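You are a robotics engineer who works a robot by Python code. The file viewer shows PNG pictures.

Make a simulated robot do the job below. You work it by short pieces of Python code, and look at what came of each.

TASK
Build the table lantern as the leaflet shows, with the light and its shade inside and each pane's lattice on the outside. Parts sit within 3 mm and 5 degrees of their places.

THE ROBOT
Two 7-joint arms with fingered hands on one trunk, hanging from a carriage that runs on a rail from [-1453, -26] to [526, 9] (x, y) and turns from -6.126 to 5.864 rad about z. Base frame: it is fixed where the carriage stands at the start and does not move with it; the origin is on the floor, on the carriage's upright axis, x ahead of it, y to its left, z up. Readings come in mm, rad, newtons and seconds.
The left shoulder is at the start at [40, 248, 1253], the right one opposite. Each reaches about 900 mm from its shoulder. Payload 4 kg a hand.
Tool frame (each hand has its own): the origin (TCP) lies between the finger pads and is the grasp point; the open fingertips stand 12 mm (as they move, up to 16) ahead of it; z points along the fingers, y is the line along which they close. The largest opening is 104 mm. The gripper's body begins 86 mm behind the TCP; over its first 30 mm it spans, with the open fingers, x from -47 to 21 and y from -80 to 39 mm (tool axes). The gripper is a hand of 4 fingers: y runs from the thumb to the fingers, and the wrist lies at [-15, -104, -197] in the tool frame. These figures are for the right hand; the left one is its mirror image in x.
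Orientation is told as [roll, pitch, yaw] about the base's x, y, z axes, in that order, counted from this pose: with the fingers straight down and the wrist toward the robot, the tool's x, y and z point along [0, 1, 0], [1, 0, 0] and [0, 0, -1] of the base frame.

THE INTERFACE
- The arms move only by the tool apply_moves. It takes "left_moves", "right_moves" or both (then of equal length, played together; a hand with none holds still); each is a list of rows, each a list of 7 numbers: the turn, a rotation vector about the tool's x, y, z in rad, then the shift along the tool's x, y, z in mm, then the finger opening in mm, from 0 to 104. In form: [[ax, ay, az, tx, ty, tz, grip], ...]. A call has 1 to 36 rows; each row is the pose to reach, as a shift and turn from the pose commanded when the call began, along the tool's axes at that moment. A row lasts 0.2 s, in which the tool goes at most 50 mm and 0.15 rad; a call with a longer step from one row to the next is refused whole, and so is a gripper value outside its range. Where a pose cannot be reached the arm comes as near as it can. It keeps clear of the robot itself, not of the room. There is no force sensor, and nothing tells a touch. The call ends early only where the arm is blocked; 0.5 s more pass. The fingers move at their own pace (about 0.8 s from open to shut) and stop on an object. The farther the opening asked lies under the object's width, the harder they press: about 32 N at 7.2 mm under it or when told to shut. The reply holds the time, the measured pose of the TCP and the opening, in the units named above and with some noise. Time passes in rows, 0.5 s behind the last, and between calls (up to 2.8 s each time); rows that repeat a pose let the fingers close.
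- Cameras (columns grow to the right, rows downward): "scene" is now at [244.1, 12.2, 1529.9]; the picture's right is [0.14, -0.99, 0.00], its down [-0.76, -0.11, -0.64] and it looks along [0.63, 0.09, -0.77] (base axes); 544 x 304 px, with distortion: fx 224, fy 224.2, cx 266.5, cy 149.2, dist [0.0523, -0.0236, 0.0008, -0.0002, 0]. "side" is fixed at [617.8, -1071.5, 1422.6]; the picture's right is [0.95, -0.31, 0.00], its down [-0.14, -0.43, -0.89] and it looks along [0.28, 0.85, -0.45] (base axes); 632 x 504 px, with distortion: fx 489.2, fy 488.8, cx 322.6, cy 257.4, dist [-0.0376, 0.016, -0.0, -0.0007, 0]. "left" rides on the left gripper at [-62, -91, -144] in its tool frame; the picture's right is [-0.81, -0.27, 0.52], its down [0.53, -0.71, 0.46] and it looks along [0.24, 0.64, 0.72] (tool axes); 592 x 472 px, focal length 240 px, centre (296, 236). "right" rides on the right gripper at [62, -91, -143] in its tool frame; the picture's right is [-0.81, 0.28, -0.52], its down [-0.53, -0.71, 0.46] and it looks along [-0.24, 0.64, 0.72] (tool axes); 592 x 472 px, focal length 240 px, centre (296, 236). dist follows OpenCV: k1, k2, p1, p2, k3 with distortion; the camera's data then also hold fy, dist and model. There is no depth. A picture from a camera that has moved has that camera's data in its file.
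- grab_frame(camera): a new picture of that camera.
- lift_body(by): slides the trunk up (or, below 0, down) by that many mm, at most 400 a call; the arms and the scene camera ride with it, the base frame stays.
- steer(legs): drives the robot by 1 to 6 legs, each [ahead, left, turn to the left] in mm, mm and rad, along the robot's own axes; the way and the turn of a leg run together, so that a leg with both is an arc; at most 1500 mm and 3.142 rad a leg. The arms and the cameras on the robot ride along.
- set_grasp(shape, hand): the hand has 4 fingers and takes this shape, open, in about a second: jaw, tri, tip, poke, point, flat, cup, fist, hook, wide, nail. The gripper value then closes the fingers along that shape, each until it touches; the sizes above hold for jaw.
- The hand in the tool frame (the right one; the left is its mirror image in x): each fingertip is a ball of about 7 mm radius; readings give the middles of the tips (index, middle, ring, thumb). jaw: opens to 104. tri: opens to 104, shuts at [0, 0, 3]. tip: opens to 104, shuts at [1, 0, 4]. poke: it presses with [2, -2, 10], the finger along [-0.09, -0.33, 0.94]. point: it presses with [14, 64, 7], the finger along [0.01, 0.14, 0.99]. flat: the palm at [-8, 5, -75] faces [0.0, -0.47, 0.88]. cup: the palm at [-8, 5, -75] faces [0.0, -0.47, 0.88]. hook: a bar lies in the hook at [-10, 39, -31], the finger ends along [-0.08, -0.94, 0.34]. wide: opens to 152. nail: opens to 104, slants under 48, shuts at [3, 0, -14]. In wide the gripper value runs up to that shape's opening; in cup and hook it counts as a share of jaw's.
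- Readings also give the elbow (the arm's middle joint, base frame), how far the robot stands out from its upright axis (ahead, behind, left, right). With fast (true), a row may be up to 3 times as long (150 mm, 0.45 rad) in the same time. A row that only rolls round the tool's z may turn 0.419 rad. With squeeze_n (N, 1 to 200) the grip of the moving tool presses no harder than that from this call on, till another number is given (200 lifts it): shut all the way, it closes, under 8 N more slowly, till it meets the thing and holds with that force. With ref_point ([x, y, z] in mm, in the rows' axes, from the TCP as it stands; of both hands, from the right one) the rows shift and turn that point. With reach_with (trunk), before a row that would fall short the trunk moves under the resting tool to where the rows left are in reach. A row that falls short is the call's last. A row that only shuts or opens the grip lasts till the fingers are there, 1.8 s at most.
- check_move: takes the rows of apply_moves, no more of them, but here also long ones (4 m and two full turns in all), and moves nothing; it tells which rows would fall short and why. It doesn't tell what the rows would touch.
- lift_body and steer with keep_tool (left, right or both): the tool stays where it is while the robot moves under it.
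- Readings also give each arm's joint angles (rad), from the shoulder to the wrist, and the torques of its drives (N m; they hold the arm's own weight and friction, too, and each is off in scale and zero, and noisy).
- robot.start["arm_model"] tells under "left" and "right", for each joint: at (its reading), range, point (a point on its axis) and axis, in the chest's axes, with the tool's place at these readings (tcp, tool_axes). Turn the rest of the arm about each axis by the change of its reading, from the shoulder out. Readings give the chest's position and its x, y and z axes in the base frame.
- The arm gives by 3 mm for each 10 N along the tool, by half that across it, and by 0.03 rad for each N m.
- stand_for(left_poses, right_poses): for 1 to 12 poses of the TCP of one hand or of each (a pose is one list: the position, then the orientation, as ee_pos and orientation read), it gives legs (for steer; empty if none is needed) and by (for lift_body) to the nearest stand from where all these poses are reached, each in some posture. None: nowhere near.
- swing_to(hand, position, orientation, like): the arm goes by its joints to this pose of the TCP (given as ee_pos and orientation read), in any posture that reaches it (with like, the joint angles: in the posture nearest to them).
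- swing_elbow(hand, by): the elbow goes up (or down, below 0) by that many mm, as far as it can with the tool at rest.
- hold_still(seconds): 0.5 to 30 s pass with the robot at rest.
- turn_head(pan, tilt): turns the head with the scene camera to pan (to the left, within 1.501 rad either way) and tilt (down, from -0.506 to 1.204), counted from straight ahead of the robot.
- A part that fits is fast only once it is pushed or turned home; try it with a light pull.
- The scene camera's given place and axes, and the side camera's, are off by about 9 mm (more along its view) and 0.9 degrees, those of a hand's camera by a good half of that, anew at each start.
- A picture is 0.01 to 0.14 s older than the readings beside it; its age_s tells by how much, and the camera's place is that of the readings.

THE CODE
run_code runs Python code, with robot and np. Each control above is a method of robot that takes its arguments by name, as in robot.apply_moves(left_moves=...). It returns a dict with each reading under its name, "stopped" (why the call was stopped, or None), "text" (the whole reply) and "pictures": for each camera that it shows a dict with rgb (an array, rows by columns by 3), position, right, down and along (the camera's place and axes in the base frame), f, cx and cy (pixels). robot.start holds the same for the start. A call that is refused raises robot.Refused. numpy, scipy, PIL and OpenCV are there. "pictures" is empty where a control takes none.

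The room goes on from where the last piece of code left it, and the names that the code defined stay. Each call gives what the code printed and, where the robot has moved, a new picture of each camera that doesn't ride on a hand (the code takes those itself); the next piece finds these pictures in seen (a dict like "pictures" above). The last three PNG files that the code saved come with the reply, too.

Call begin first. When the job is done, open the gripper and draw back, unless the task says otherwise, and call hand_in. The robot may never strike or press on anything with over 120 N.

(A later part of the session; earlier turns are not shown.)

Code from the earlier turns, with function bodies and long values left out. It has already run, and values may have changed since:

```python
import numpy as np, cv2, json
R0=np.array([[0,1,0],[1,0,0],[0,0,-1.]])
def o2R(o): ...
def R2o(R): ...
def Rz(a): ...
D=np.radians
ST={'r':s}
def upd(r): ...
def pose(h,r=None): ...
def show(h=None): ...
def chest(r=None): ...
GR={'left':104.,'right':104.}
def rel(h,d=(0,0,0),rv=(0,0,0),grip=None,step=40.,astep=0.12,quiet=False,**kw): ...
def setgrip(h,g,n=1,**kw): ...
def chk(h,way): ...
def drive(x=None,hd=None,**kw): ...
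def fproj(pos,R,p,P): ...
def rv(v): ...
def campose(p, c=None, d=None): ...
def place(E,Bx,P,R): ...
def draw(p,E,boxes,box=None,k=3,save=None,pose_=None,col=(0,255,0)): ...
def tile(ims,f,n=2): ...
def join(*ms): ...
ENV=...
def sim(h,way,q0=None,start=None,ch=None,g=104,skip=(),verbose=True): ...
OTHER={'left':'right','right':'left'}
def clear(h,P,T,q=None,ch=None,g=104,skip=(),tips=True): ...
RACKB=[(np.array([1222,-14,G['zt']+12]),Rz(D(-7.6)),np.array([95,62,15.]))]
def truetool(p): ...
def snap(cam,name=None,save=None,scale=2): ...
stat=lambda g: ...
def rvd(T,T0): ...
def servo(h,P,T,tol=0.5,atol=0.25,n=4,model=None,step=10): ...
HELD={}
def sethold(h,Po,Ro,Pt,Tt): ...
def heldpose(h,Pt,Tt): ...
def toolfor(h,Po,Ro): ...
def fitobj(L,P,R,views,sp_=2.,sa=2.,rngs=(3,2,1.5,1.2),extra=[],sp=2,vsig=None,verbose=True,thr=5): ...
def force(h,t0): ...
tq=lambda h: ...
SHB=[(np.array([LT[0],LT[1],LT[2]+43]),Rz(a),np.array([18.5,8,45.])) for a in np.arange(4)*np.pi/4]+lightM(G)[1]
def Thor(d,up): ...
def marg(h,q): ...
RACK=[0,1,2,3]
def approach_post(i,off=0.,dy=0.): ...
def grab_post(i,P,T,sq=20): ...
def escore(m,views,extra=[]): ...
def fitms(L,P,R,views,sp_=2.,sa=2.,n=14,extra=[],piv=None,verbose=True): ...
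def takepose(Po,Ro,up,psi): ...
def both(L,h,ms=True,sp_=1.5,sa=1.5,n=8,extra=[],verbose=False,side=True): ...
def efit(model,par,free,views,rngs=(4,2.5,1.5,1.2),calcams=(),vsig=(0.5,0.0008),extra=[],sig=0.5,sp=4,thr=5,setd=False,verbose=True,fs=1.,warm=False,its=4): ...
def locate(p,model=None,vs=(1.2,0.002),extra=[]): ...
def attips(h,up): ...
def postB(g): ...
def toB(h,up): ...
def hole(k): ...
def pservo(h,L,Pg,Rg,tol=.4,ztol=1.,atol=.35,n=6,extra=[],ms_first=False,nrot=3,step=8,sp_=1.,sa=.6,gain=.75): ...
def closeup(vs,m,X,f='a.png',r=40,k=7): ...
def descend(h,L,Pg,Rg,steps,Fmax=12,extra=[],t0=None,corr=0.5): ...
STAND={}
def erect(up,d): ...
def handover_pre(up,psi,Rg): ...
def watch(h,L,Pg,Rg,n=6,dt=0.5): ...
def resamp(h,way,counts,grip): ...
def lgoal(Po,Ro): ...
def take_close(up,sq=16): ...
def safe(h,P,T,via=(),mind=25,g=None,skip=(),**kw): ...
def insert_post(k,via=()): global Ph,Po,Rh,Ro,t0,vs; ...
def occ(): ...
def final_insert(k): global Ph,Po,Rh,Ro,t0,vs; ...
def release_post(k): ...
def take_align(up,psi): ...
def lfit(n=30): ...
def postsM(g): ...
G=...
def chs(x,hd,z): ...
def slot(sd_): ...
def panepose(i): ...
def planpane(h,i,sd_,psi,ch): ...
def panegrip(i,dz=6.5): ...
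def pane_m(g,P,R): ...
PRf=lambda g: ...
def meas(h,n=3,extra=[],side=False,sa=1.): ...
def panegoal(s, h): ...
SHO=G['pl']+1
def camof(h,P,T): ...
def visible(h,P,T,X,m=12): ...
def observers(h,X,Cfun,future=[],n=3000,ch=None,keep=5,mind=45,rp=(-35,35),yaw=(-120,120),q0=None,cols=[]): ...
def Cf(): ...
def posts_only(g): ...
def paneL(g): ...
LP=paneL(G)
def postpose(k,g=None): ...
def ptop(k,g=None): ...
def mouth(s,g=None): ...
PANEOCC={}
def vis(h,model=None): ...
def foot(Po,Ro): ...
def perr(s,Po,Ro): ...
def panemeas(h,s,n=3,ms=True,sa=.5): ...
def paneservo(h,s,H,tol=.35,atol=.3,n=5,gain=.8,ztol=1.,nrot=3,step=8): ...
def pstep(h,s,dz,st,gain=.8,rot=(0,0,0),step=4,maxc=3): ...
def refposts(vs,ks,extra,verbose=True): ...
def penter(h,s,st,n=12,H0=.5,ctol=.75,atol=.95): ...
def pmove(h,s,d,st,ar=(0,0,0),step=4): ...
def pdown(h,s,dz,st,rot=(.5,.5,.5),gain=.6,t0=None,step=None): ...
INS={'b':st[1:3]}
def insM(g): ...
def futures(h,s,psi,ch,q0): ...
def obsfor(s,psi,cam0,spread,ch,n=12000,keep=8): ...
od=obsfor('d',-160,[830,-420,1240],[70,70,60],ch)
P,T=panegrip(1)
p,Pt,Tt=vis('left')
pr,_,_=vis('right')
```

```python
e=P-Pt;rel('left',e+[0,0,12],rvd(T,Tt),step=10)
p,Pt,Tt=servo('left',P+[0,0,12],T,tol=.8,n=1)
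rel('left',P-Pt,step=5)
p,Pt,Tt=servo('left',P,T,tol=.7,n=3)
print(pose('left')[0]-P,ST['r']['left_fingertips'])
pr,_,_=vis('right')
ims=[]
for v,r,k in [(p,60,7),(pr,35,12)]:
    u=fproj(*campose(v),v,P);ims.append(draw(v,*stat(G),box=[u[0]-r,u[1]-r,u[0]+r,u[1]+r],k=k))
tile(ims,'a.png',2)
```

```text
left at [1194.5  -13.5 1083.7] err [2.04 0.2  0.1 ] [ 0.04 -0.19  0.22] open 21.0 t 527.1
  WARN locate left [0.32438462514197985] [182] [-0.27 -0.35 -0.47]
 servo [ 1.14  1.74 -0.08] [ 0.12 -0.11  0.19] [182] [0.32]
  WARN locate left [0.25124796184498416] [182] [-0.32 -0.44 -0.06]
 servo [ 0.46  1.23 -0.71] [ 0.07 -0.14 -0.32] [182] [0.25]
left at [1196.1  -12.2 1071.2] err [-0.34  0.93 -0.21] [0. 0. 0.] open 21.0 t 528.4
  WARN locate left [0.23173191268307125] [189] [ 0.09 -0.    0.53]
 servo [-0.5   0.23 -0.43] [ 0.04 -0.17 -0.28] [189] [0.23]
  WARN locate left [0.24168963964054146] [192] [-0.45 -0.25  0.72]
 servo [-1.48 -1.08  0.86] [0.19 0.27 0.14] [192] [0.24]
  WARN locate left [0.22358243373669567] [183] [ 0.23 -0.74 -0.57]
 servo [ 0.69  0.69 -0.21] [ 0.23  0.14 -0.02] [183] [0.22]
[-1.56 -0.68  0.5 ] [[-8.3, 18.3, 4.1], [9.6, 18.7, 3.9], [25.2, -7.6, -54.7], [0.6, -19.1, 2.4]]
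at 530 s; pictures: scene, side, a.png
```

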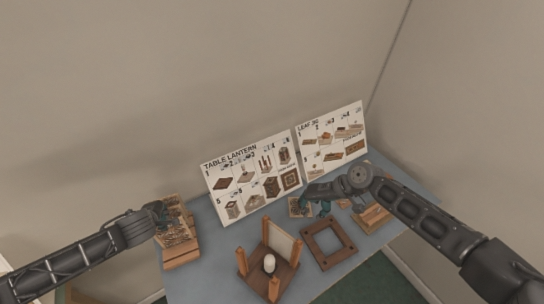

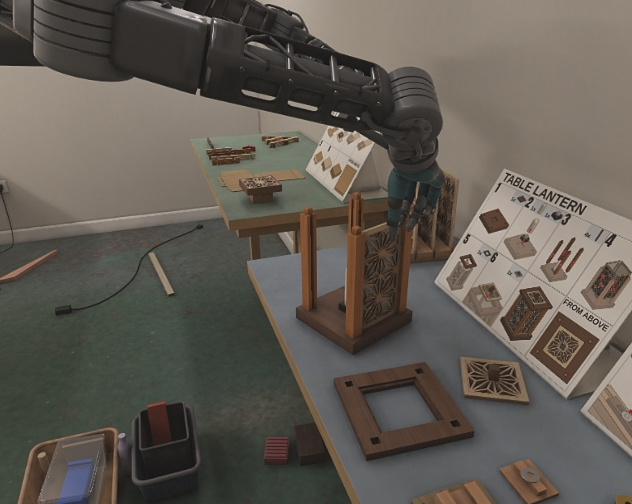

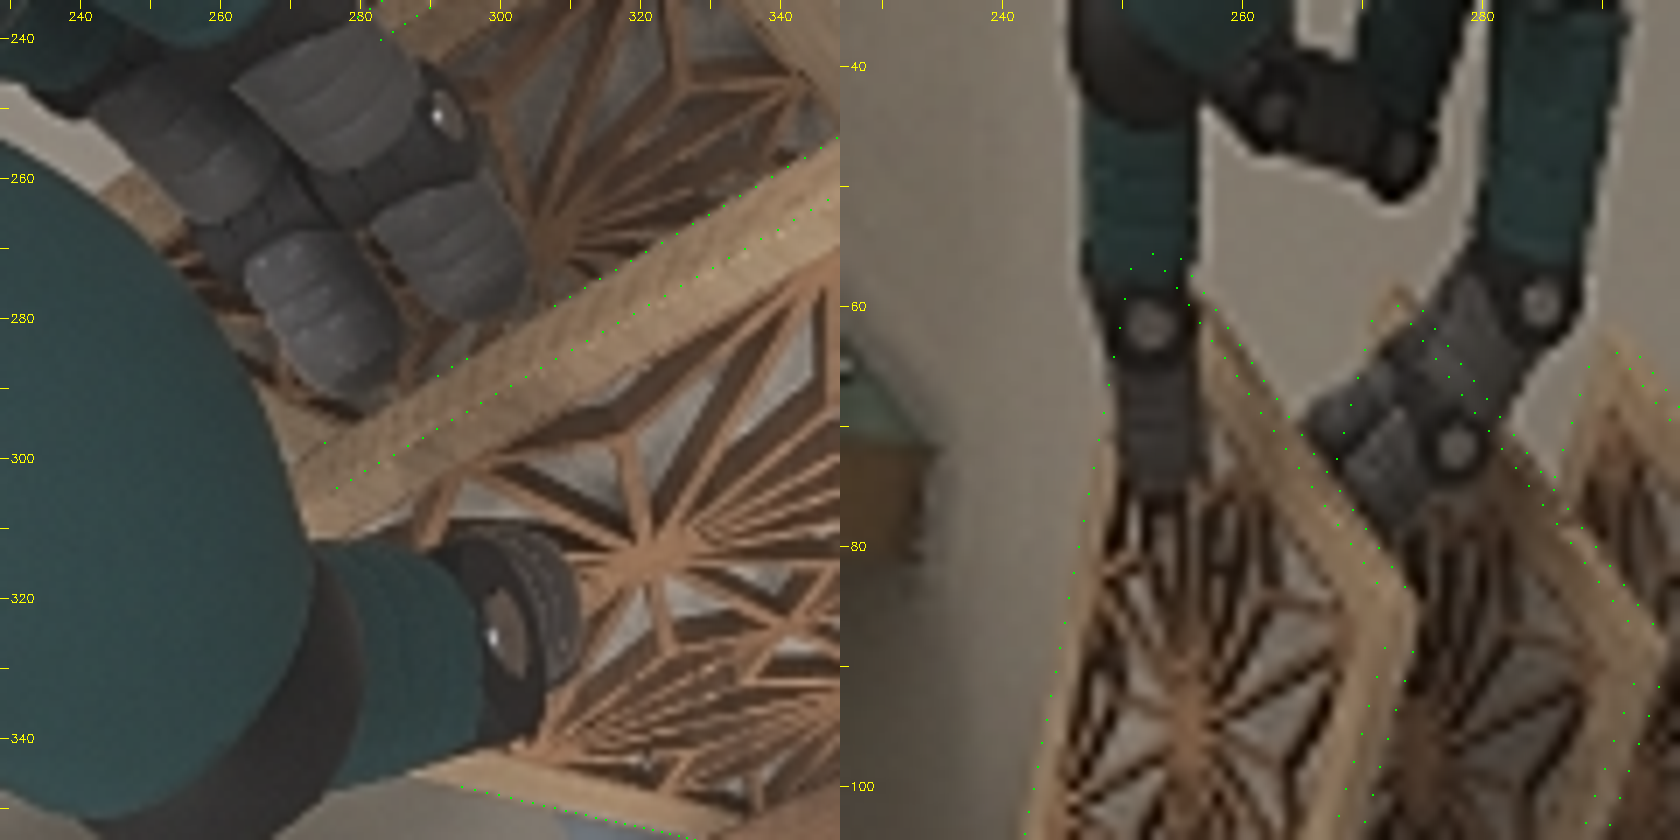

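```python
def pickclose(h,i):
    RACK.remove(i);setgrip(h,12,squeeze_n=8);t0=tq(h);setgrip(h,0,n=2,squeeze_n=8)
    z=panepose(i)[1][:,2]
    rel(h,z*12,step=4,quiet=True);print(force(h,t0))
    rel(h,z*38+[-3,0,0],step=8,quiet=True);print(force(h,t0),ST['r'][h+'_fingertips'],ST['r'][h+'_opening'])
    HELD[h]=(np.array([0,-2.,-3.]),R0.T)
pickclose('left',1)
Pc,Tc=pose('left')
pl=snap('left');pr,_,_=vis('right')
Po,Ro=heldpose('left',*truetool(pl))
closeup([pl,pr],place(*LP,Po,Ro),Po-[0,0,70],'a.png',r=100,k=4)
```

```text
left open 12.5 tips [[-8.0, 10.2, 3.3], [8.6, 10.6, 2.3], [24.9, -7.5, -57.4], [0.4, -8.6, 2.3]]
left open 7.8 tips [[-7.8, 9.1, 2.4], [9.1, 8.6, 3.4], [25.3, -4.2, -63.3], [-0.8, -9.0, 1.9]]
[ 0.19 -0.31 -0.45]
[-0.07  0.43 -0.17] [[-7.8, 9.1, 2.4], [9.1, 8.6, 3.4], [24.9, -3.1, -65.4], [0.6, -7.4, 2.3]] 7.5
at 535 s; pictures: scene, side
```

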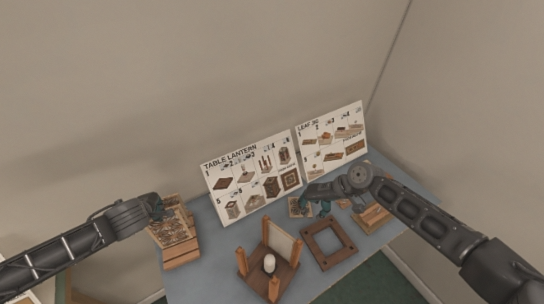

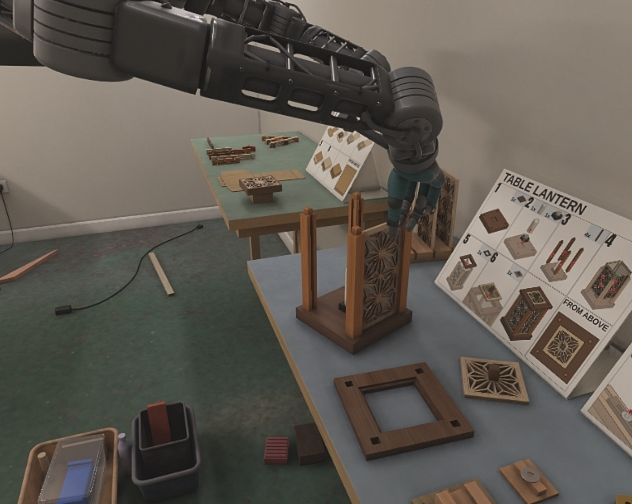

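```python
def closeup(vs,m,X,f='a.png',r=40,k=7):
    ims=[]
    for v in vs:
        u=fproj(*campose(v),v,np.array(X));ims.append(draw(v,*m,k=k,box=(u[0]-r,u[1]-r,u[0]+r,u[1]+r)))
    tile(ims,f,max(1,min(len(ims),1900//(2*r*k))))
HELD['left']=(np.array([0,.5,-3.]),R0.T)
Po,Ro=fitms(LP,*heldpose('left',*truetool(pl)),[pl,pr],sp_=.7,sa=2,n=14,piv=Pc,extra=RACKB)
sethold('left',Po,Ro,*truetool(pl));print(HELD['left'][0],np.degrees(rvd(HELD['left'][1],R0.T)))
closeup([pl,pr],place(*LP,Po,Ro),Po-[0,0,70],'a.png',r=100,k=4)
```

```text
scores [49.08 48.99 48.9  48.24 48.11 46.31 44.31 43.53 40.96 36.1  35.78 35.61 34.92 32.6 ] [22.79 26.29]
x=0.18(0.29) y=0.10(0.23) z=-0.40(0.43) a=-0.02(0.13) b=0.05(0.11) c=0.03(0.21)
n [137 125] med [0.47 0.25]
[ 0.62  2.4  -1.99] [1.31 0.35 2.97]
at 535 s; pictures: a.png
```

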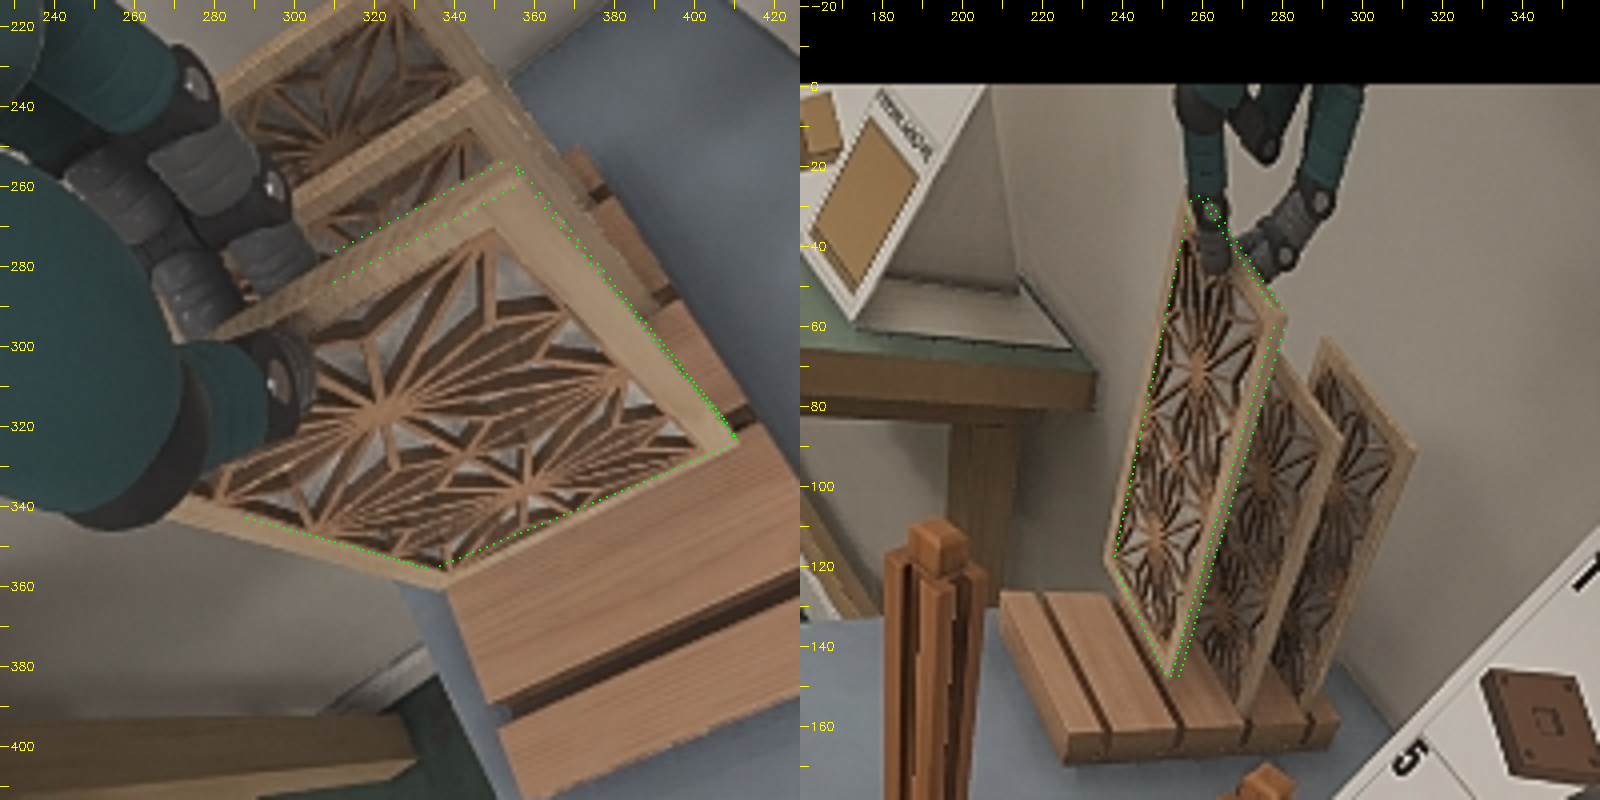

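```python
HELD['left']=(np.array([0,.5,-3.]),rv(D([1.5,0,0]))@R0.T)
Pg,Rg=panegoal('d',SHO+50);P,T=toolfor('left',Pg,Rg);print(P,np.degrees(R2o(T)))
way=[([1170,-10,1200],Tc),([1130,-30,1355],Tc),([1080,-110,1355],o2R(D([0,0,-82])))]
sim('left',way+[(P,T)],g=10,skip=('rack',));chk('left',way+[(P,T)])
sim('left',way+[(P,T),(P-[0,0,257],T)],g=10,skip=('rack','post1','post2','paneb'))
safe('left',P,T,via=way,g=10,skip=('rack',),step=20,astep=.07)
print(ST['r']['left_fingertips'],ST['r']['left_opening'])
PANEOCC['left']=LP
vs,Po,Ro,(Pt,Tt),_=both(LP,'left',sp_=.7,sa=2,n=14,extra=occ(),verbose=True)
print(HELD['left'][0],np.degrees(rvd(HELD['left'][1],R0.T)),perr('d',Po,Ro))
tile([draw(v,*join(place(*LP,Po,Ro),stat(G)),box=bx,k=3) for v,bx in zip(vs,[(200,190,500,470),(60,0,360,280)])],'a.png',2)
```

```text
[1004.   -249.31 1348.95] [   0.     -1.5  -156.67]
sim left ikerr 0.0 (152.6, 'wall', 'hand6') q [ 1.57  0.46 -1.47  1.18  2.19 -1.54 -1.39]
every row is in reach
left fingertips at the last pose, as now bent (base frame): [[993.0, -246.0, 1344.0], [999.0, -262.0, 1344.0], [1019.0, -271.0, 1413.0], [1011.0, -247.0, 1345.0]]
sim left ikerr 0.0 (82.5, 'post3', 'hand6') q [ 1.21  0.33 -1.58  0.9   2.08 -1.3  -1.73]
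left at [1004.  -248.6 1346.8] err [-0.   -0.71  2.15] [-0.05  0.11 -0.37] open 7.5 t 545.9
[[-7.8, 9.1, 2.4], [9.1, 8.6, 3.4], [24.9, -3.1, -65.4], [0.6, -7.4, 2.3]] 7.5
  WARN locate left [0.22972106717222499] [192] [-1.14 -0.84 -0.27]
scores [61.18 61.16 61.14 61.11 61.09 61.09 61.07 55.32 54.07 45.33 42.39 41.7  33.28 29.08] [24.94 27.25  8.98]
x=-0.10(0.18) y=0.02(0.20) z=0.00(0.16) a=0.00(0.09) b=-0.02(0.07) c=-0.04(0.14)
n [140 207 102] med [0.19 0.24 0.34]
[ 0.65 -0.37 -3.4 ] [1.53 0.07 0.07] (array([ 0.62,  1.04, 48.26]), array([0.09, 0.09, 0.34]))
at 546 s; pictures: scene, side, a.png
```

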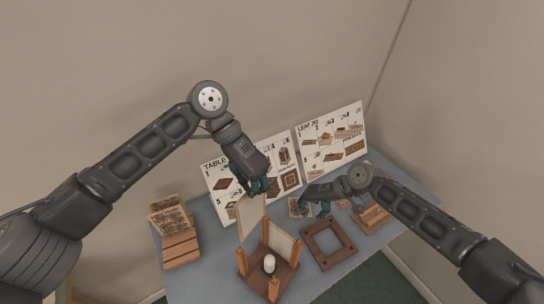

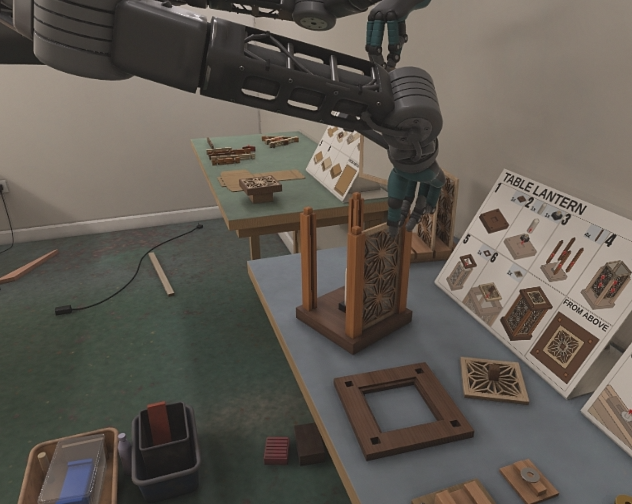

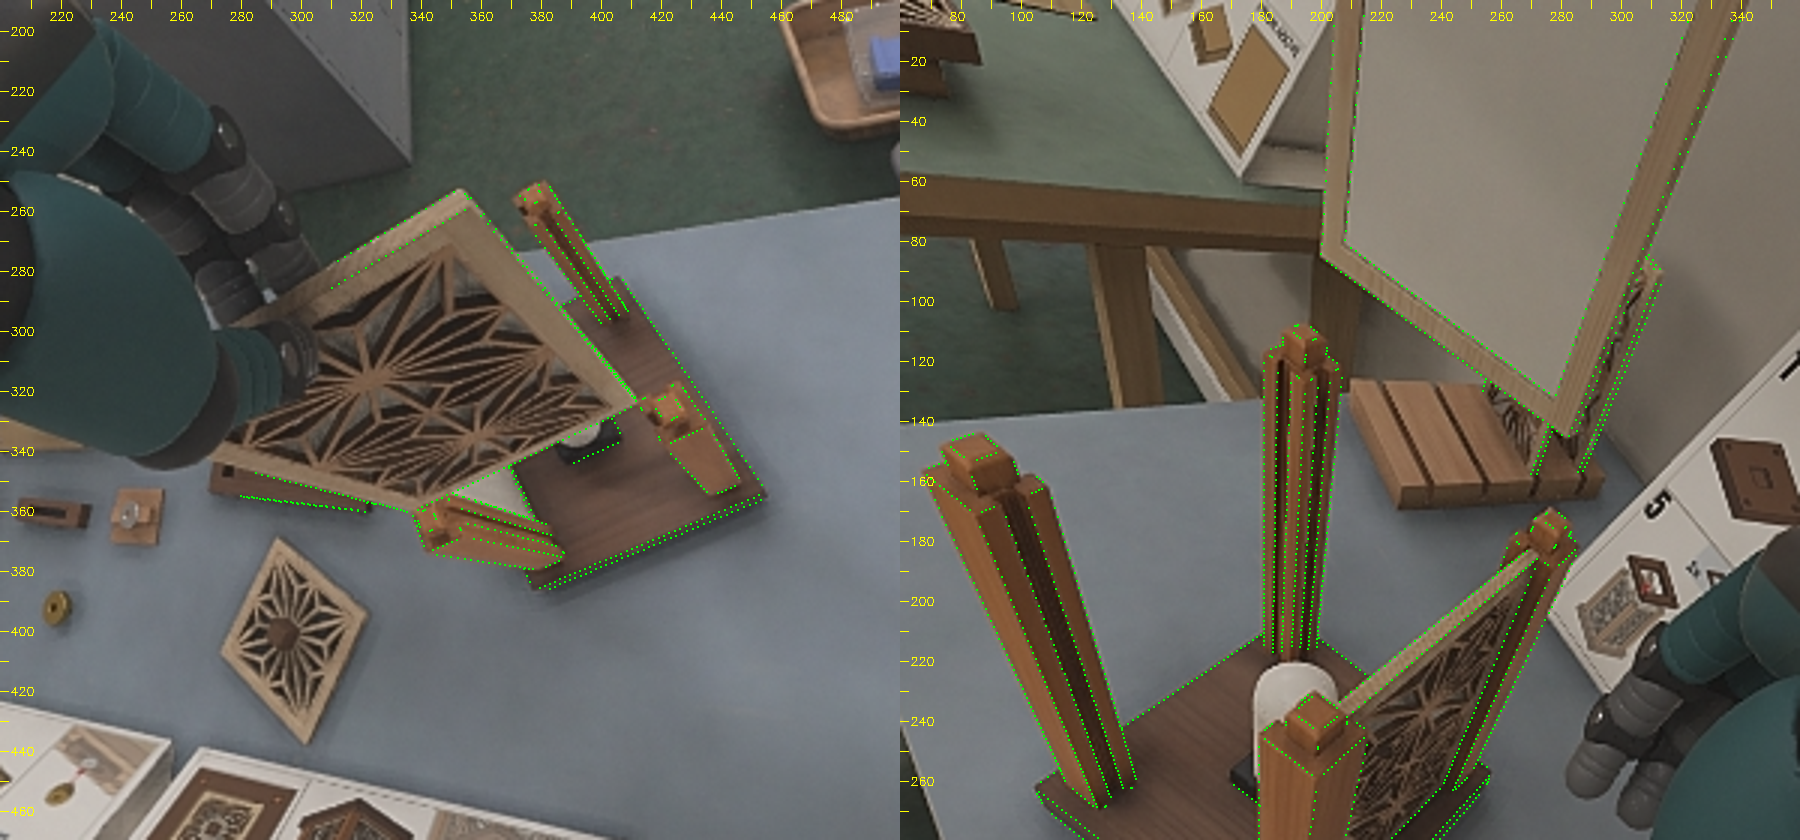

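```python
USESIDE=[False]
def occ(): return SHB+sum([place(*postB(G),*v)[1] for v in STAND.values()],[])+insM(G)[1]
def panemeas(h,s,n=3,ms=True,sa=.5):
    vs,Po,Ro,(Pt,Tt),_=both(LP,h,ms=ms,sp_=.6,sa=sa,n=n,extra=occ(),side=USESIDE[0])
    f,a=perr(s,Po,Ro);aa,b=HELD[h]
    print('foot',f,'rot',a,'| in hand',aa,np.degrees(rvd(b,R0.T)))
    return vs,Po,Ro,Pt,Tt,f,a
st=panemeas('left','d')
g=refposts(st[0],[1,2],place(*LP,*st[1:3])[1]+insM(G)[1])
st=pstep('left','d',st[5][2]-18,st,rot=(0,0,1),step=10)
st=pstep('left','d',st[5][2]-15,st,rot=(0,0,.7))
if abs(st[5][1])<1.2:
    for dz in[6,4]:
        st=pstep('left','d',dz,st,gain=.6,step=3)
        if abs(st[5][1])>1.5: break
```

```text
WARN locate left [0.23685785044025198] [193] [-1.07 -0.8  -0.31]
foot [ 0.53  1.04 48.19] rot [0.1  0.11 0.34] | in hand [ 0.62 -0.35 -3.36] [1.55 0.08 0.08]
post tops moved {1: array([-0.01,  0.45]), 2: array([0.67, 0.25])} [0.21822476684567838, 0.12112714213840929]
foot [ 0.22  1.22 17.64] rot [ 0.04 -0.09 -0.05] | in hand [ 0.75 -0.73 -3.81] [1.35 0.03 0.02]
foot [-0.04  1.06 15.85] rot [ 0.25  0.08 -0.05] | in hand [ 0.85 -0.81 -4.03] [1.48 0.16 0.09]
  WARN locate left [0.23671778517304748] [205] [-0.92 -0.69 -0.87]
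foot [-0.68 -0.51  9.75] rot [ 0.    0.18 -0.11] | in hand [ 0.8  -0.54 -3.49] [ 1.55 -0.01  0.03]
  WARN locate left [0.22159496962826808] [204] [-1.32 -0.74 -0.63]
foot [0.21 0.96 6.75] rot [ 0.04  0.04 -0.15] | in hand [ 0.61 -0.66 -3.8 ] [1.42 0.04 0.07]
at 549 s; pictures: scene, side
```

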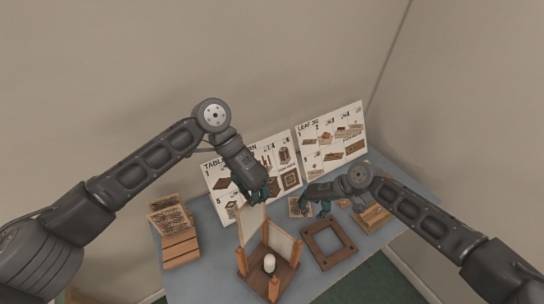

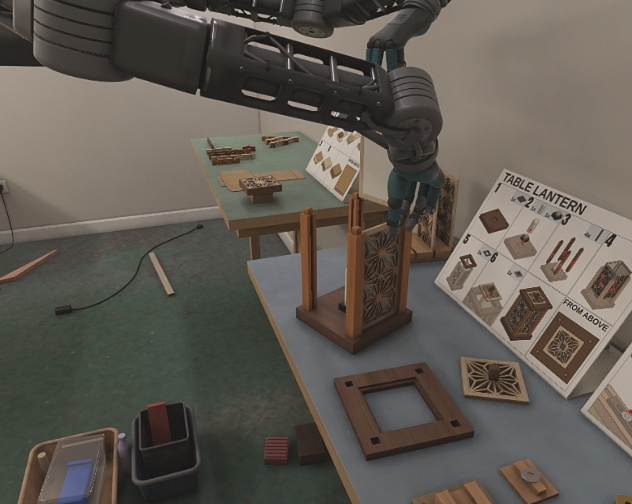

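```python
def setposts(vs,ks,Po,Ro):
    g=refposts(vs,ks,place(*LP,Po,Ro)[1]+insM(G)[1])
    for k in ks:
        for c in 'xyabc': G['%d%s'%(k,c)]=g['%d%s'%(k,c)]
setposts(st[0],[1,2],*st[1:3])
def penter(h,s,st,n=12,H0=.3,ctol=.7,atol=1.):
    t0=tq(h)
    for i in range(n):
        f,a=st[5],st[6];hh=f[2]-H0;low=hh-56*abs(D(a[0]));high=hh+56*abs(D(a[0]));cc=abs(f[0])+56*abs(D(a[2]));F=force(h,t0)[2]
        if high<-1.0: print('IN');return st,True
        if F>3.: print(' lift, F',F.round(1));st=pstep(h,s,-(2+F*.5),st,gain=0,step=2);continue
        if cc<ctol and abs(f[1])<atol and low<1.3: dz=max(low,0)+1.7;gain=.4;rot=(0,0,0)
        elif high<-.3 and cc<1.3: dz=1.5;gain=.4;rot=(0,0,0)
        elif low<.2: dz=-1.3;gain=.3;rot=(0,0,0)
        else: dz=min(3,(low-.8)*.75);gain=.65;rot=(.5*(abs(a[0])>.6),0,.8*(abs(a[2])>.3))
        print(' dz %.1f F %.1f'%(dz,F),end=' ');st=pstep(h,s,dz,st,gain=gain,rot=rot,step=4)
    return st,False
st=panemeas('left','d')
t0=tq('left')
st,ok=penter('left','d',st,n=8)
```

```text
post tops moved {1: array([0.04, 0.46]), 2: array([0.74, 0.09])} [0.23150566681391394, 0.12450847874239941]
foot [0.4  0.97 6.65] rot [ 0.04  0.01 -0.23] | in hand [ 0.57 -0.54 -3.4 ] [ 1.43  0.04 -0.05]
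 dz 3.0 F -0.0 foot [-3.55 -1.66  2.88] rot [-0.48  1.22 -0.81] | in hand [ 0.67 -0.25 -3.45] [ 2.61 -0.52  0.53]
 dz 1.0 F 0.3 foot [-2.27 -1.7   1.48] rot [-0.52  1.33 -0.28] | in hand [ 0.67 -0.29 -3.68] [ 2.73 -0.57  0.62]
 dz -0.1 F 0.4   WARN locate left [0.24164775226578528] [203] [ 0.25 -0.21 -0.38]
foot [ 0.12 -1.36  1.19] rot [-0.8   1.21 -0.39] | in hand [ 0.75 -0.28 -3.7 ] [ 2.61 -0.83  0.7 ]
 dz -1.3 F -0.3 foot [ 0.19 -1.08  2.11] rot [-0.82  1.27 -0.24] | in hand [ 0.71  0.21 -2.64] [ 2.71 -0.83  0.54]
 dz 0.2 F -0.6 foot [0.92 0.52 2.84] rot [-0.01  1.03 -0.24] | in hand [ 0.58  0.02 -2.97] [ 2.57 -0.71  0.52]
 dz 1.3 F -0.0 foot [ 0.39 -0.71  2.49] rot [-0.42  1.01 -0.42] | in hand [ 0.42 -0.49 -3.96] [ 2.5  -0.88  0.63]
 dz 0.7 F 0.5 foot [3.69 0.68 1.26] rot [-0.18 -0.18 -0.09] | in hand [ 0.58 -1.06 -4.31] [ 1.29 -0.63  0.69]
 dz -0.0 F 0.1 foot [1.32 1.05 1.37] rot [-0.19 -0.17  0.2 ] | in hand [ 0.98 -0.53 -3.11] [ 1.28 -0.69  0.57]
at 554 s; pictures: scene, side
```

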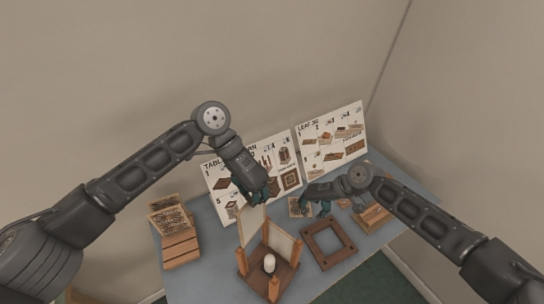

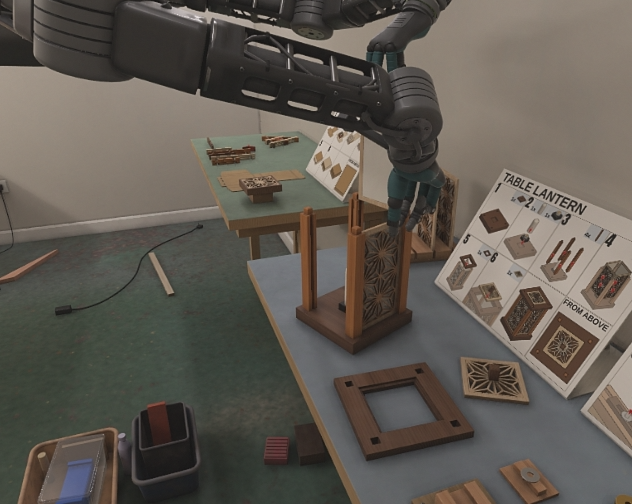

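```python
st,ok=penter('left','d',st,n=10)
```

```text
dz 0.1 F -0.0 foot [1.61 1.27 1.24] rot [-0.1  -0.31  0.1 ] | in hand [ 0.89 -0.86 -3.86] [ 1.15 -0.63  0.64]
 dz 0.0 F -0.2   WARN locate left [0.2251835563519685] [209] [ 0.32 -0.67 -0.46]
foot [-0.43  0.1   1.56] rot [-0.11 -0.21  0.07] | in hand [ 0.74 -0.79 -3.73] [ 1.25 -0.61  0.66]
 dz 2.9 F -0.6 foot [ 0.26 -0.42 -1.63] rot [-0.05 -0.29  0.14] | in hand [ 0.75 -0.67 -3.32] [ 1.17 -0.58  0.6 ]
IN
at 556 s; pictures: scene, side
```

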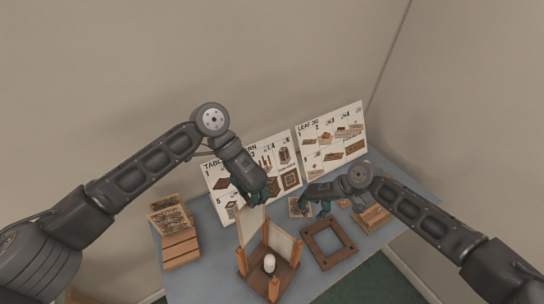

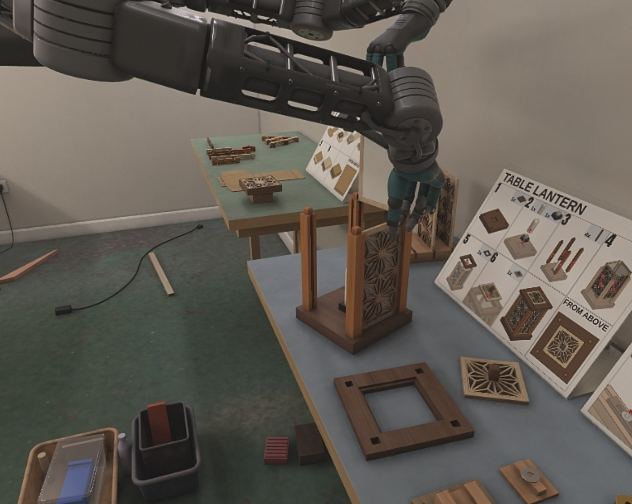

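```python
t0=tq('left');z0=HELD['left'][0][2]
for dz in[5,8,12,15,20,22,25,25,25,22,14]:
    st,F=pdown('left','d',dz,st,t0=t0)
    if F[2]>5 or HELD['left'][0][2]<z0-2 or np.abs(st[5][:2]).max()>2.5: print('STOP');break
g=refposts(st[0],[1,2],place(*LP,*st[1:3])[1]+insM(G)[1])
print(clear('left',*pose('left'),ST['r']['left_joint angles'],g=10,skip=('post1','post2','paneb')))
draw(st[0][1],*join(place(*LP,*st[1:3]),stat(G)),box=(50,40,360,350),k=3,save='a.png');
```

```text
mouth err was [ 0.25 -0.42] foot [ 0.1  -0.27 -6.41] rot [-0.12 -0.18  0.11] | in hand [ 0.83 -0.74 -3.59] [ 1.28 -0.6   0.65]
    F [0.5 0.1 0.6]
mouth err was [ 0.08 -0.26] foot [  0.41   0.45 -14.91] rot [ 0.35 -0.22  1.1 ] | in hand [ 0.13 -0.68 -3.51] [ 1.27 -0.1  -0.36]
    F [ 0.4 -0.   0.5]
mouth err was [0.36 0.35] foot [  0.4    0.44 -27.65] rot [0.15 0.17 0.66] | in hand [ 0.23 -0.59 -3.21] [ 1.29 -0.08 -0.46]
    F [ 0.2 -0.8 -0.3]
mouth err was [0.48 0.37]   WARN locate left [0.22972422671515197] [211] [-0.04 -1.02 -0.2 ]
foot [ -0.62  -1.85 -41.33] rot [-0.69 -0.29 -0.32] | in hand [ 0.1  -0.78 -2.85] [ 0.81 -0.84  0.01]
    F [ 0.6 -0.3  0.3]
mouth err was [-0.83 -1.34]   WARN locate left [0.23798805959894723] [221] [-0.34 -0.29 -0.04]
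foot [ -0.23  -0.81 -62.39] rot [-0.08  0.06 -0.26] | in hand [-0.01 -0.66 -2.77] [ 0.9  -0.61 -0.07]
    F [ 0.3 -0.6  0.1]
mouth err was [-0.16 -0.72]   WARN locate left [0.22274963033259404] [226] [ 0.46 -0.53 -0.24]
foot [ -0.27  -0.09 -83.32] rot [-0.04  0.33  0.13] | in hand [ 0.31 -0.57 -2.78] [ 1.14 -0.56 -0.42]
    F [ 0.5 -0.4 -0. ]
mouth err was [ 0.21 -0.03]   WARN locate left [0.28555559800019625] [240] [ 1.04 -1.2   0.41]
foot [  -0.19   -0.77 -109.03] rot [0.11 0.06 0.31] | in hand [ 0.29 -0.6  -2.62] [ 1.14 -0.56 -0.41]
    F [ 0.8 -0.2  0.6]
mouth err was [-0.08 -0.97]   WARN locate left [0.22714806092934417] [253] [ 0.35  0.12 -0.93]
foot [  -0.07    0.5  -134.57] rot [-0.3   0.21  0.14] | in hand [ 0.44 -0.28 -2.17] [ 1.26 -0.95 -0.25]
    F [ 1.  -0.4  0.8]
mouth err was [0.42 1.21]   WARN locate left [0.26931085952091377] [265] [-0.6  -1.17  0.31]
foot [  -0.04   -0.22 -160.31] rot [-0.05  0.    0.14] | in hand [ 0.34 -0.14 -2.14] [ 1.11 -0.76 -0.19]
    F [ 1.1 -1.   0.6]
mouth err was [-0.03 -0.07]   WARN locate left [0.2918580594893049] [261] [-0.01 -1.15  0.37]
foot [   0.03   -0.61 -180.38] rot [ 0.   -0.18  0.02] | in hand [ 0.4  -0.45 -2.46] [ 0.86 -0.72 -0.11]
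    F [ 1.3 -0.7  0.8]
mouth err was [-0.54 -0.61]   WARN locate left [0.33030975436271703] [272] [0.69 0.11 0.17]
foot [   0.24   -1.06 -194.15] rot [-0.14 -0.06 -0.21] | in hand [ 0.46 -0.54 -2.94] [ 1.03 -0.82  0.13]
    F [ 1.6 -0.5  1.3]
post tops moved {1: array([-0.33, -0.26]), 2: array([-0.88, -0.36])} [0.27084713098356233, 0.11978356554029455]
(89.7, 'post3', 'hand6')
at 570 s; pictures: scene, side, a.png
```

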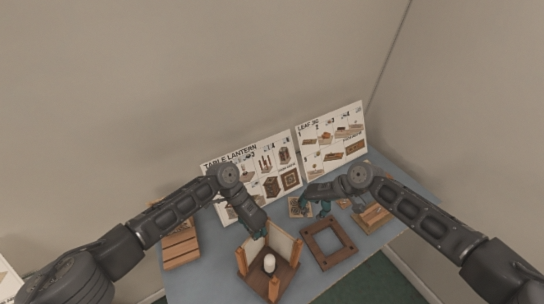

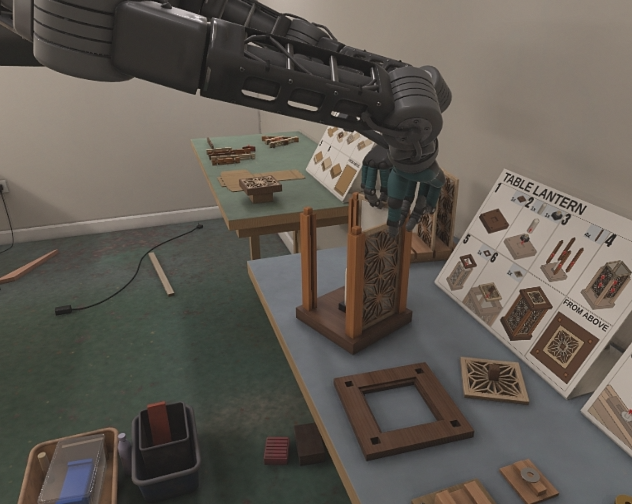

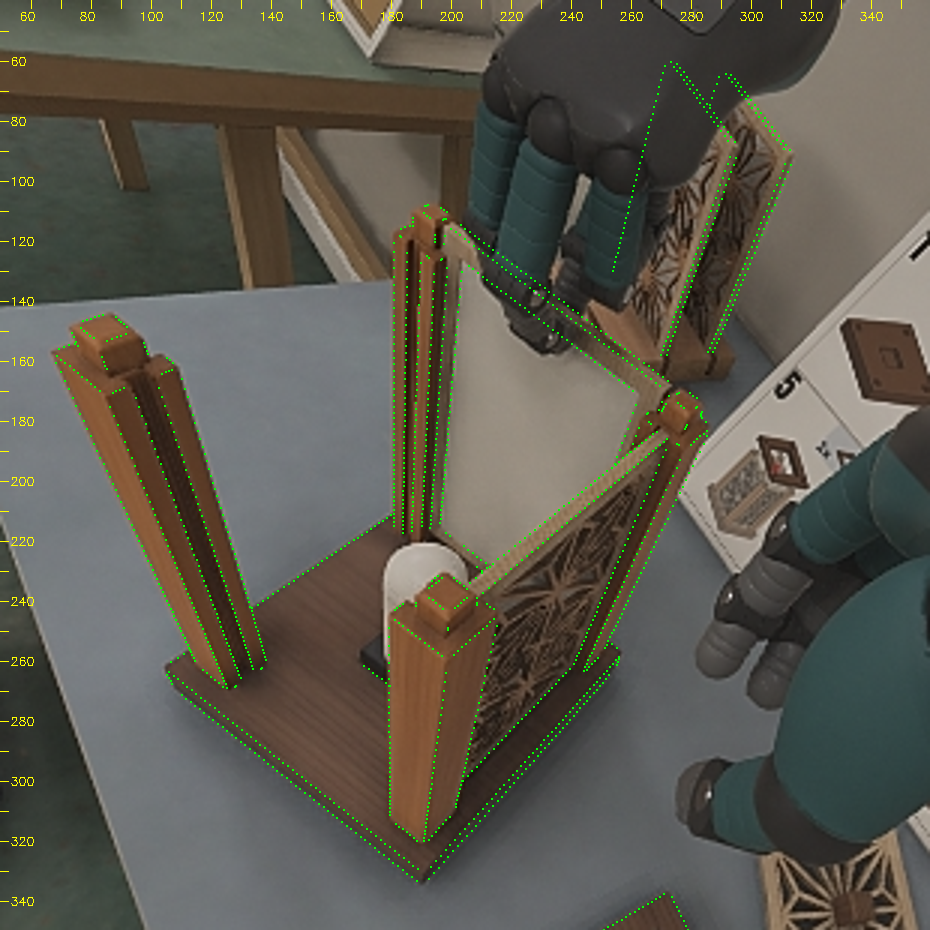

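```python
def pseat(h,s,st):
    t1=tq(h)
    for dz in[max(1,st[5][2]+207-5.5),4,2,1.5,1.5]:
        st,F=pdown(h,s,dz,st,t0=t1,rot=(0,0,0))
        if F[2]>2.2: break
    return st,st[5][2]<-206
def prelease(h,s,st):
    rel(h,[0,0,.8],quiet=True);setgrip(h,12);setgrip(h,22)
    rel(h,[0,0,70],step=15);PANEOCC.clear();INS[s]=st[1:3]
    vs=[vis('right')[0],vis('left')[0]]
    Po,Ro=fitobj(LP,*INS[s],vs,sp_=1,sa=.5,extra=occ());print(perr(s,Po,Ro));INS[s]=(Po,Ro)
    g=refposts(vs,[1,2,3,4],insM(G)[1]);ENV['pane'+s]=place(*LP,Po,Ro)[1][0]
    return vs
st,ok=pseat('left','d',st)
if ok: vs=prelease('left','d',st)
tile([draw(v,*stat(G),box=b,k=3) for v,b in zip(vs[:2],[(50,40,360,350),(200,170,500,470)])],'a.png',2)
```

```text
mouth err was [ 0.04 -0.59]   WARN locate left [0.3148546483032961] [272] [ 0.32 -0.83  0.78]
foot [   0.42    0.09 -202.9 ] rot [ 0.08  0.06 -0.04] | in hand [ 0.4  -0.34 -2.15] [ 1.2  -0.61 -0.01]
    F [0.2 0.  0.1]
mouth err was [ 0.64 -0.19]   WARN locate left [0.3150569703391487] [276] [-0.43 -1.    0.51]
foot [   0.45    0.52 -206.55] rot [ 0.01 -0.15 -0.12] | in hand [ 0.36 -0.21 -1.91] [ 0.95 -0.72  0.08]
    F [0.  0.1 0.4]
mouth err was [-0.1  0.5]   WARN locate left [0.29256924068200646] [281] [ 0.17 -0.44  0.2 ]
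foot [   0.44    0.72 -207.46] rot [ 0.08 -0.09 -0.1 ] | in hand [ 0.17 -0.11 -2.09] [ 1.01 -0.62  0.08]
    F [-0.2  0.9  4. ]
left open 12.3 tips [[-8.8, 11.5, 3.9], [7.9, 12.0, 2.4], [24.6, -7.4, -59.5], [-0.2, -12.9, 3.3]]
left open 21.2 tips [[-8.3, 17.4, 4.1], [9.6, 18.6, 4.2], [25.0, -8.2, -54.7], [0.0, -19.0, 3.2]]
left at [1005.2 -247.2 1161.2] err [ 0.2 -2.5 -0.4] [0. 0. 0.] open 21.1 t 575.7
  WARN locate left [0.24371014289062648] [343] [ 0.78 -1.02 -0.95]
x=-0.07(0.19) y=0.26(0.34) z=0.22(0.18) a=0.17(0.20) b=0.01(0.10) c=-0.00(0.20)
n [164 107] med [0.33 0.06]
(array([   0.18,   -0.13, -207.23]), array([-0.08, -0.03, -0.1 ]))
post tops moved {1: array([-0.47,  0.26]), 2: array([-0.6 ,  0.23]), 3: array([-0.19,  0.76]), 4: array([-0.53,  0.46])} [0.10351602326614374, 0.1814158831548312]
at 576 s; pictures: scene, side, a.png
```

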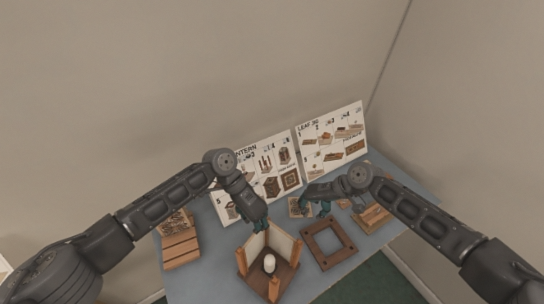

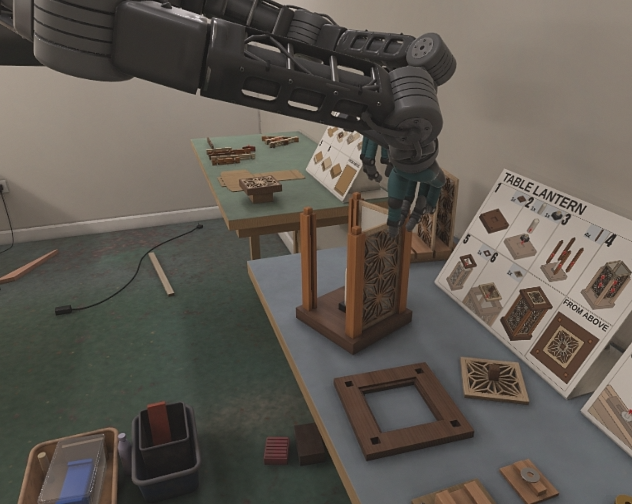

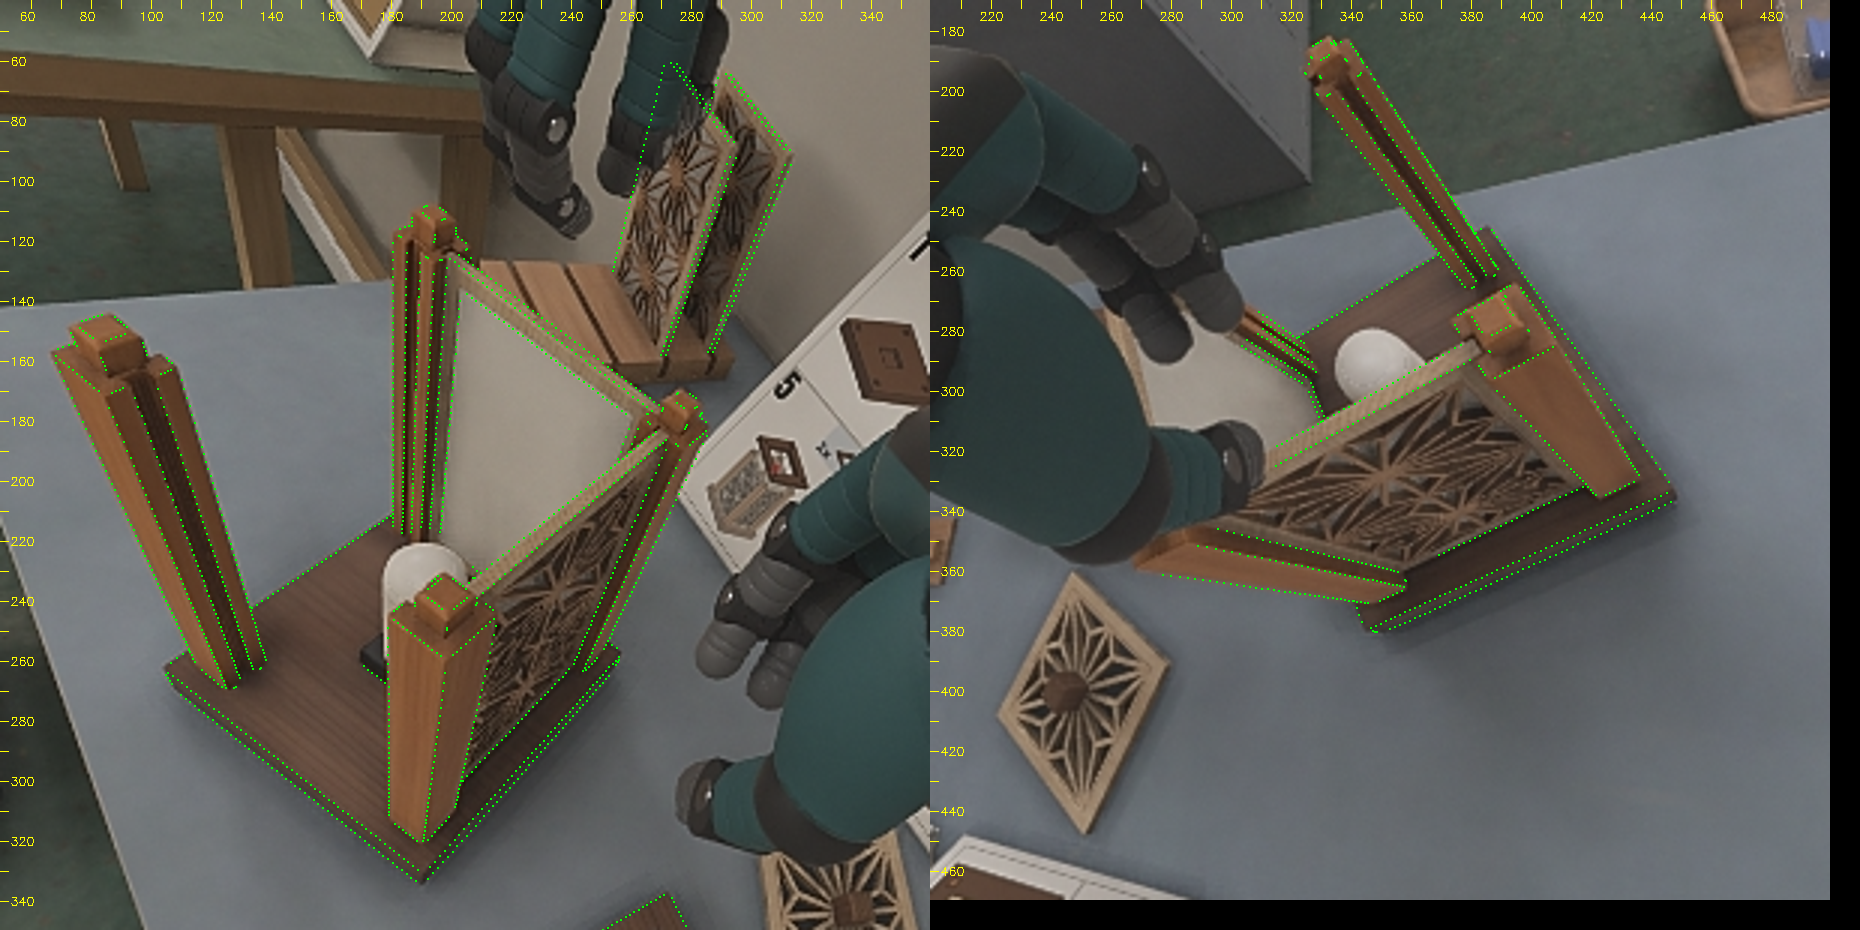

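```python
def topane(h,i,via):
    P,T=panegrip(i);safe(h,P+[0,0,45],T,via=via,skip=('rack',),mind=20)
    p,Pt,Tt=vis(h);print(p['inf']['d'],p['inf']['score'])
    e=P-Pt;rel(h,e+[0,0,12],rvd(T,Tt),step=10,quiet=True)
    p,Pt,Tt=servo(h,P+[0,0,12],T,tol=1.2,atol=.5,n=1)
    rel(h,P-Pt,step=5,quiet=True)
    p,Pt,Tt=servo(h,P,T,tol=1.,atol=.5,n=2)
    print(pose(h)[0]-P)
    pr,_,_=vis(OTHER[h]);ims=[]
    for v,r,k in [(p,80,5),(pr,35,12)]:
        u=fproj(*campose(v),v,P);ims.append(draw(v,*stat(G),box=[u[0]-r,u[1]-r,u[0]+r,u[1]+r],k=k))
    tile(ims,'a.png',2)
topane('left',2,[([1020,-220,1230],None),([1100,-100,1240],o2R(D([0,0,-82]))),([1220,-20,1180],o2R(D([0,0,-7])))])
```

```text
left at [1243.4  -18.7 1113. ] err [1.61 0.62 3.3 ] [-0.03 -0.23  0.27] open 21.3 t 581.4
  WARN locate left [0.3574948068308723] [110] [-1.64 -0.6   0.12]
[[-1.64 -0.6   0.12  0.    0.    0.  ]] 21.34682273864746
  WARN locate left [0.358406145864387] [119] [-0.32 -0.35 -0.29]
 servo [-2.05  1.82 -1.8 ] [0.18 0.16 0.34] [119] [0.36]
  WARN locate left [0.4586125845989019] [125] [-0.25 -1.11  1.09]
 servo [-1.59 -0.   -0.75] [ 0.17  0.19 -0.22] [125] [0.46]
  WARN locate left [0.3592794092230215] [126] [-0.23 -0.81  1.01]
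 servo [-1.37  0.8   0.02] [ 0.14  0.13 -0.18] [126] [0.36]
  WARN locate left [0.33842300362208516] [123] [ 0.22 -1.06 -0.06]
 servo [ 0.28 -0.19  0.27] [-0.04 -0.35 -0.21] [123] [0.34]
[0.19 1.28 0.4 ]
at 584 s; pictures: scene, side, a.png
```

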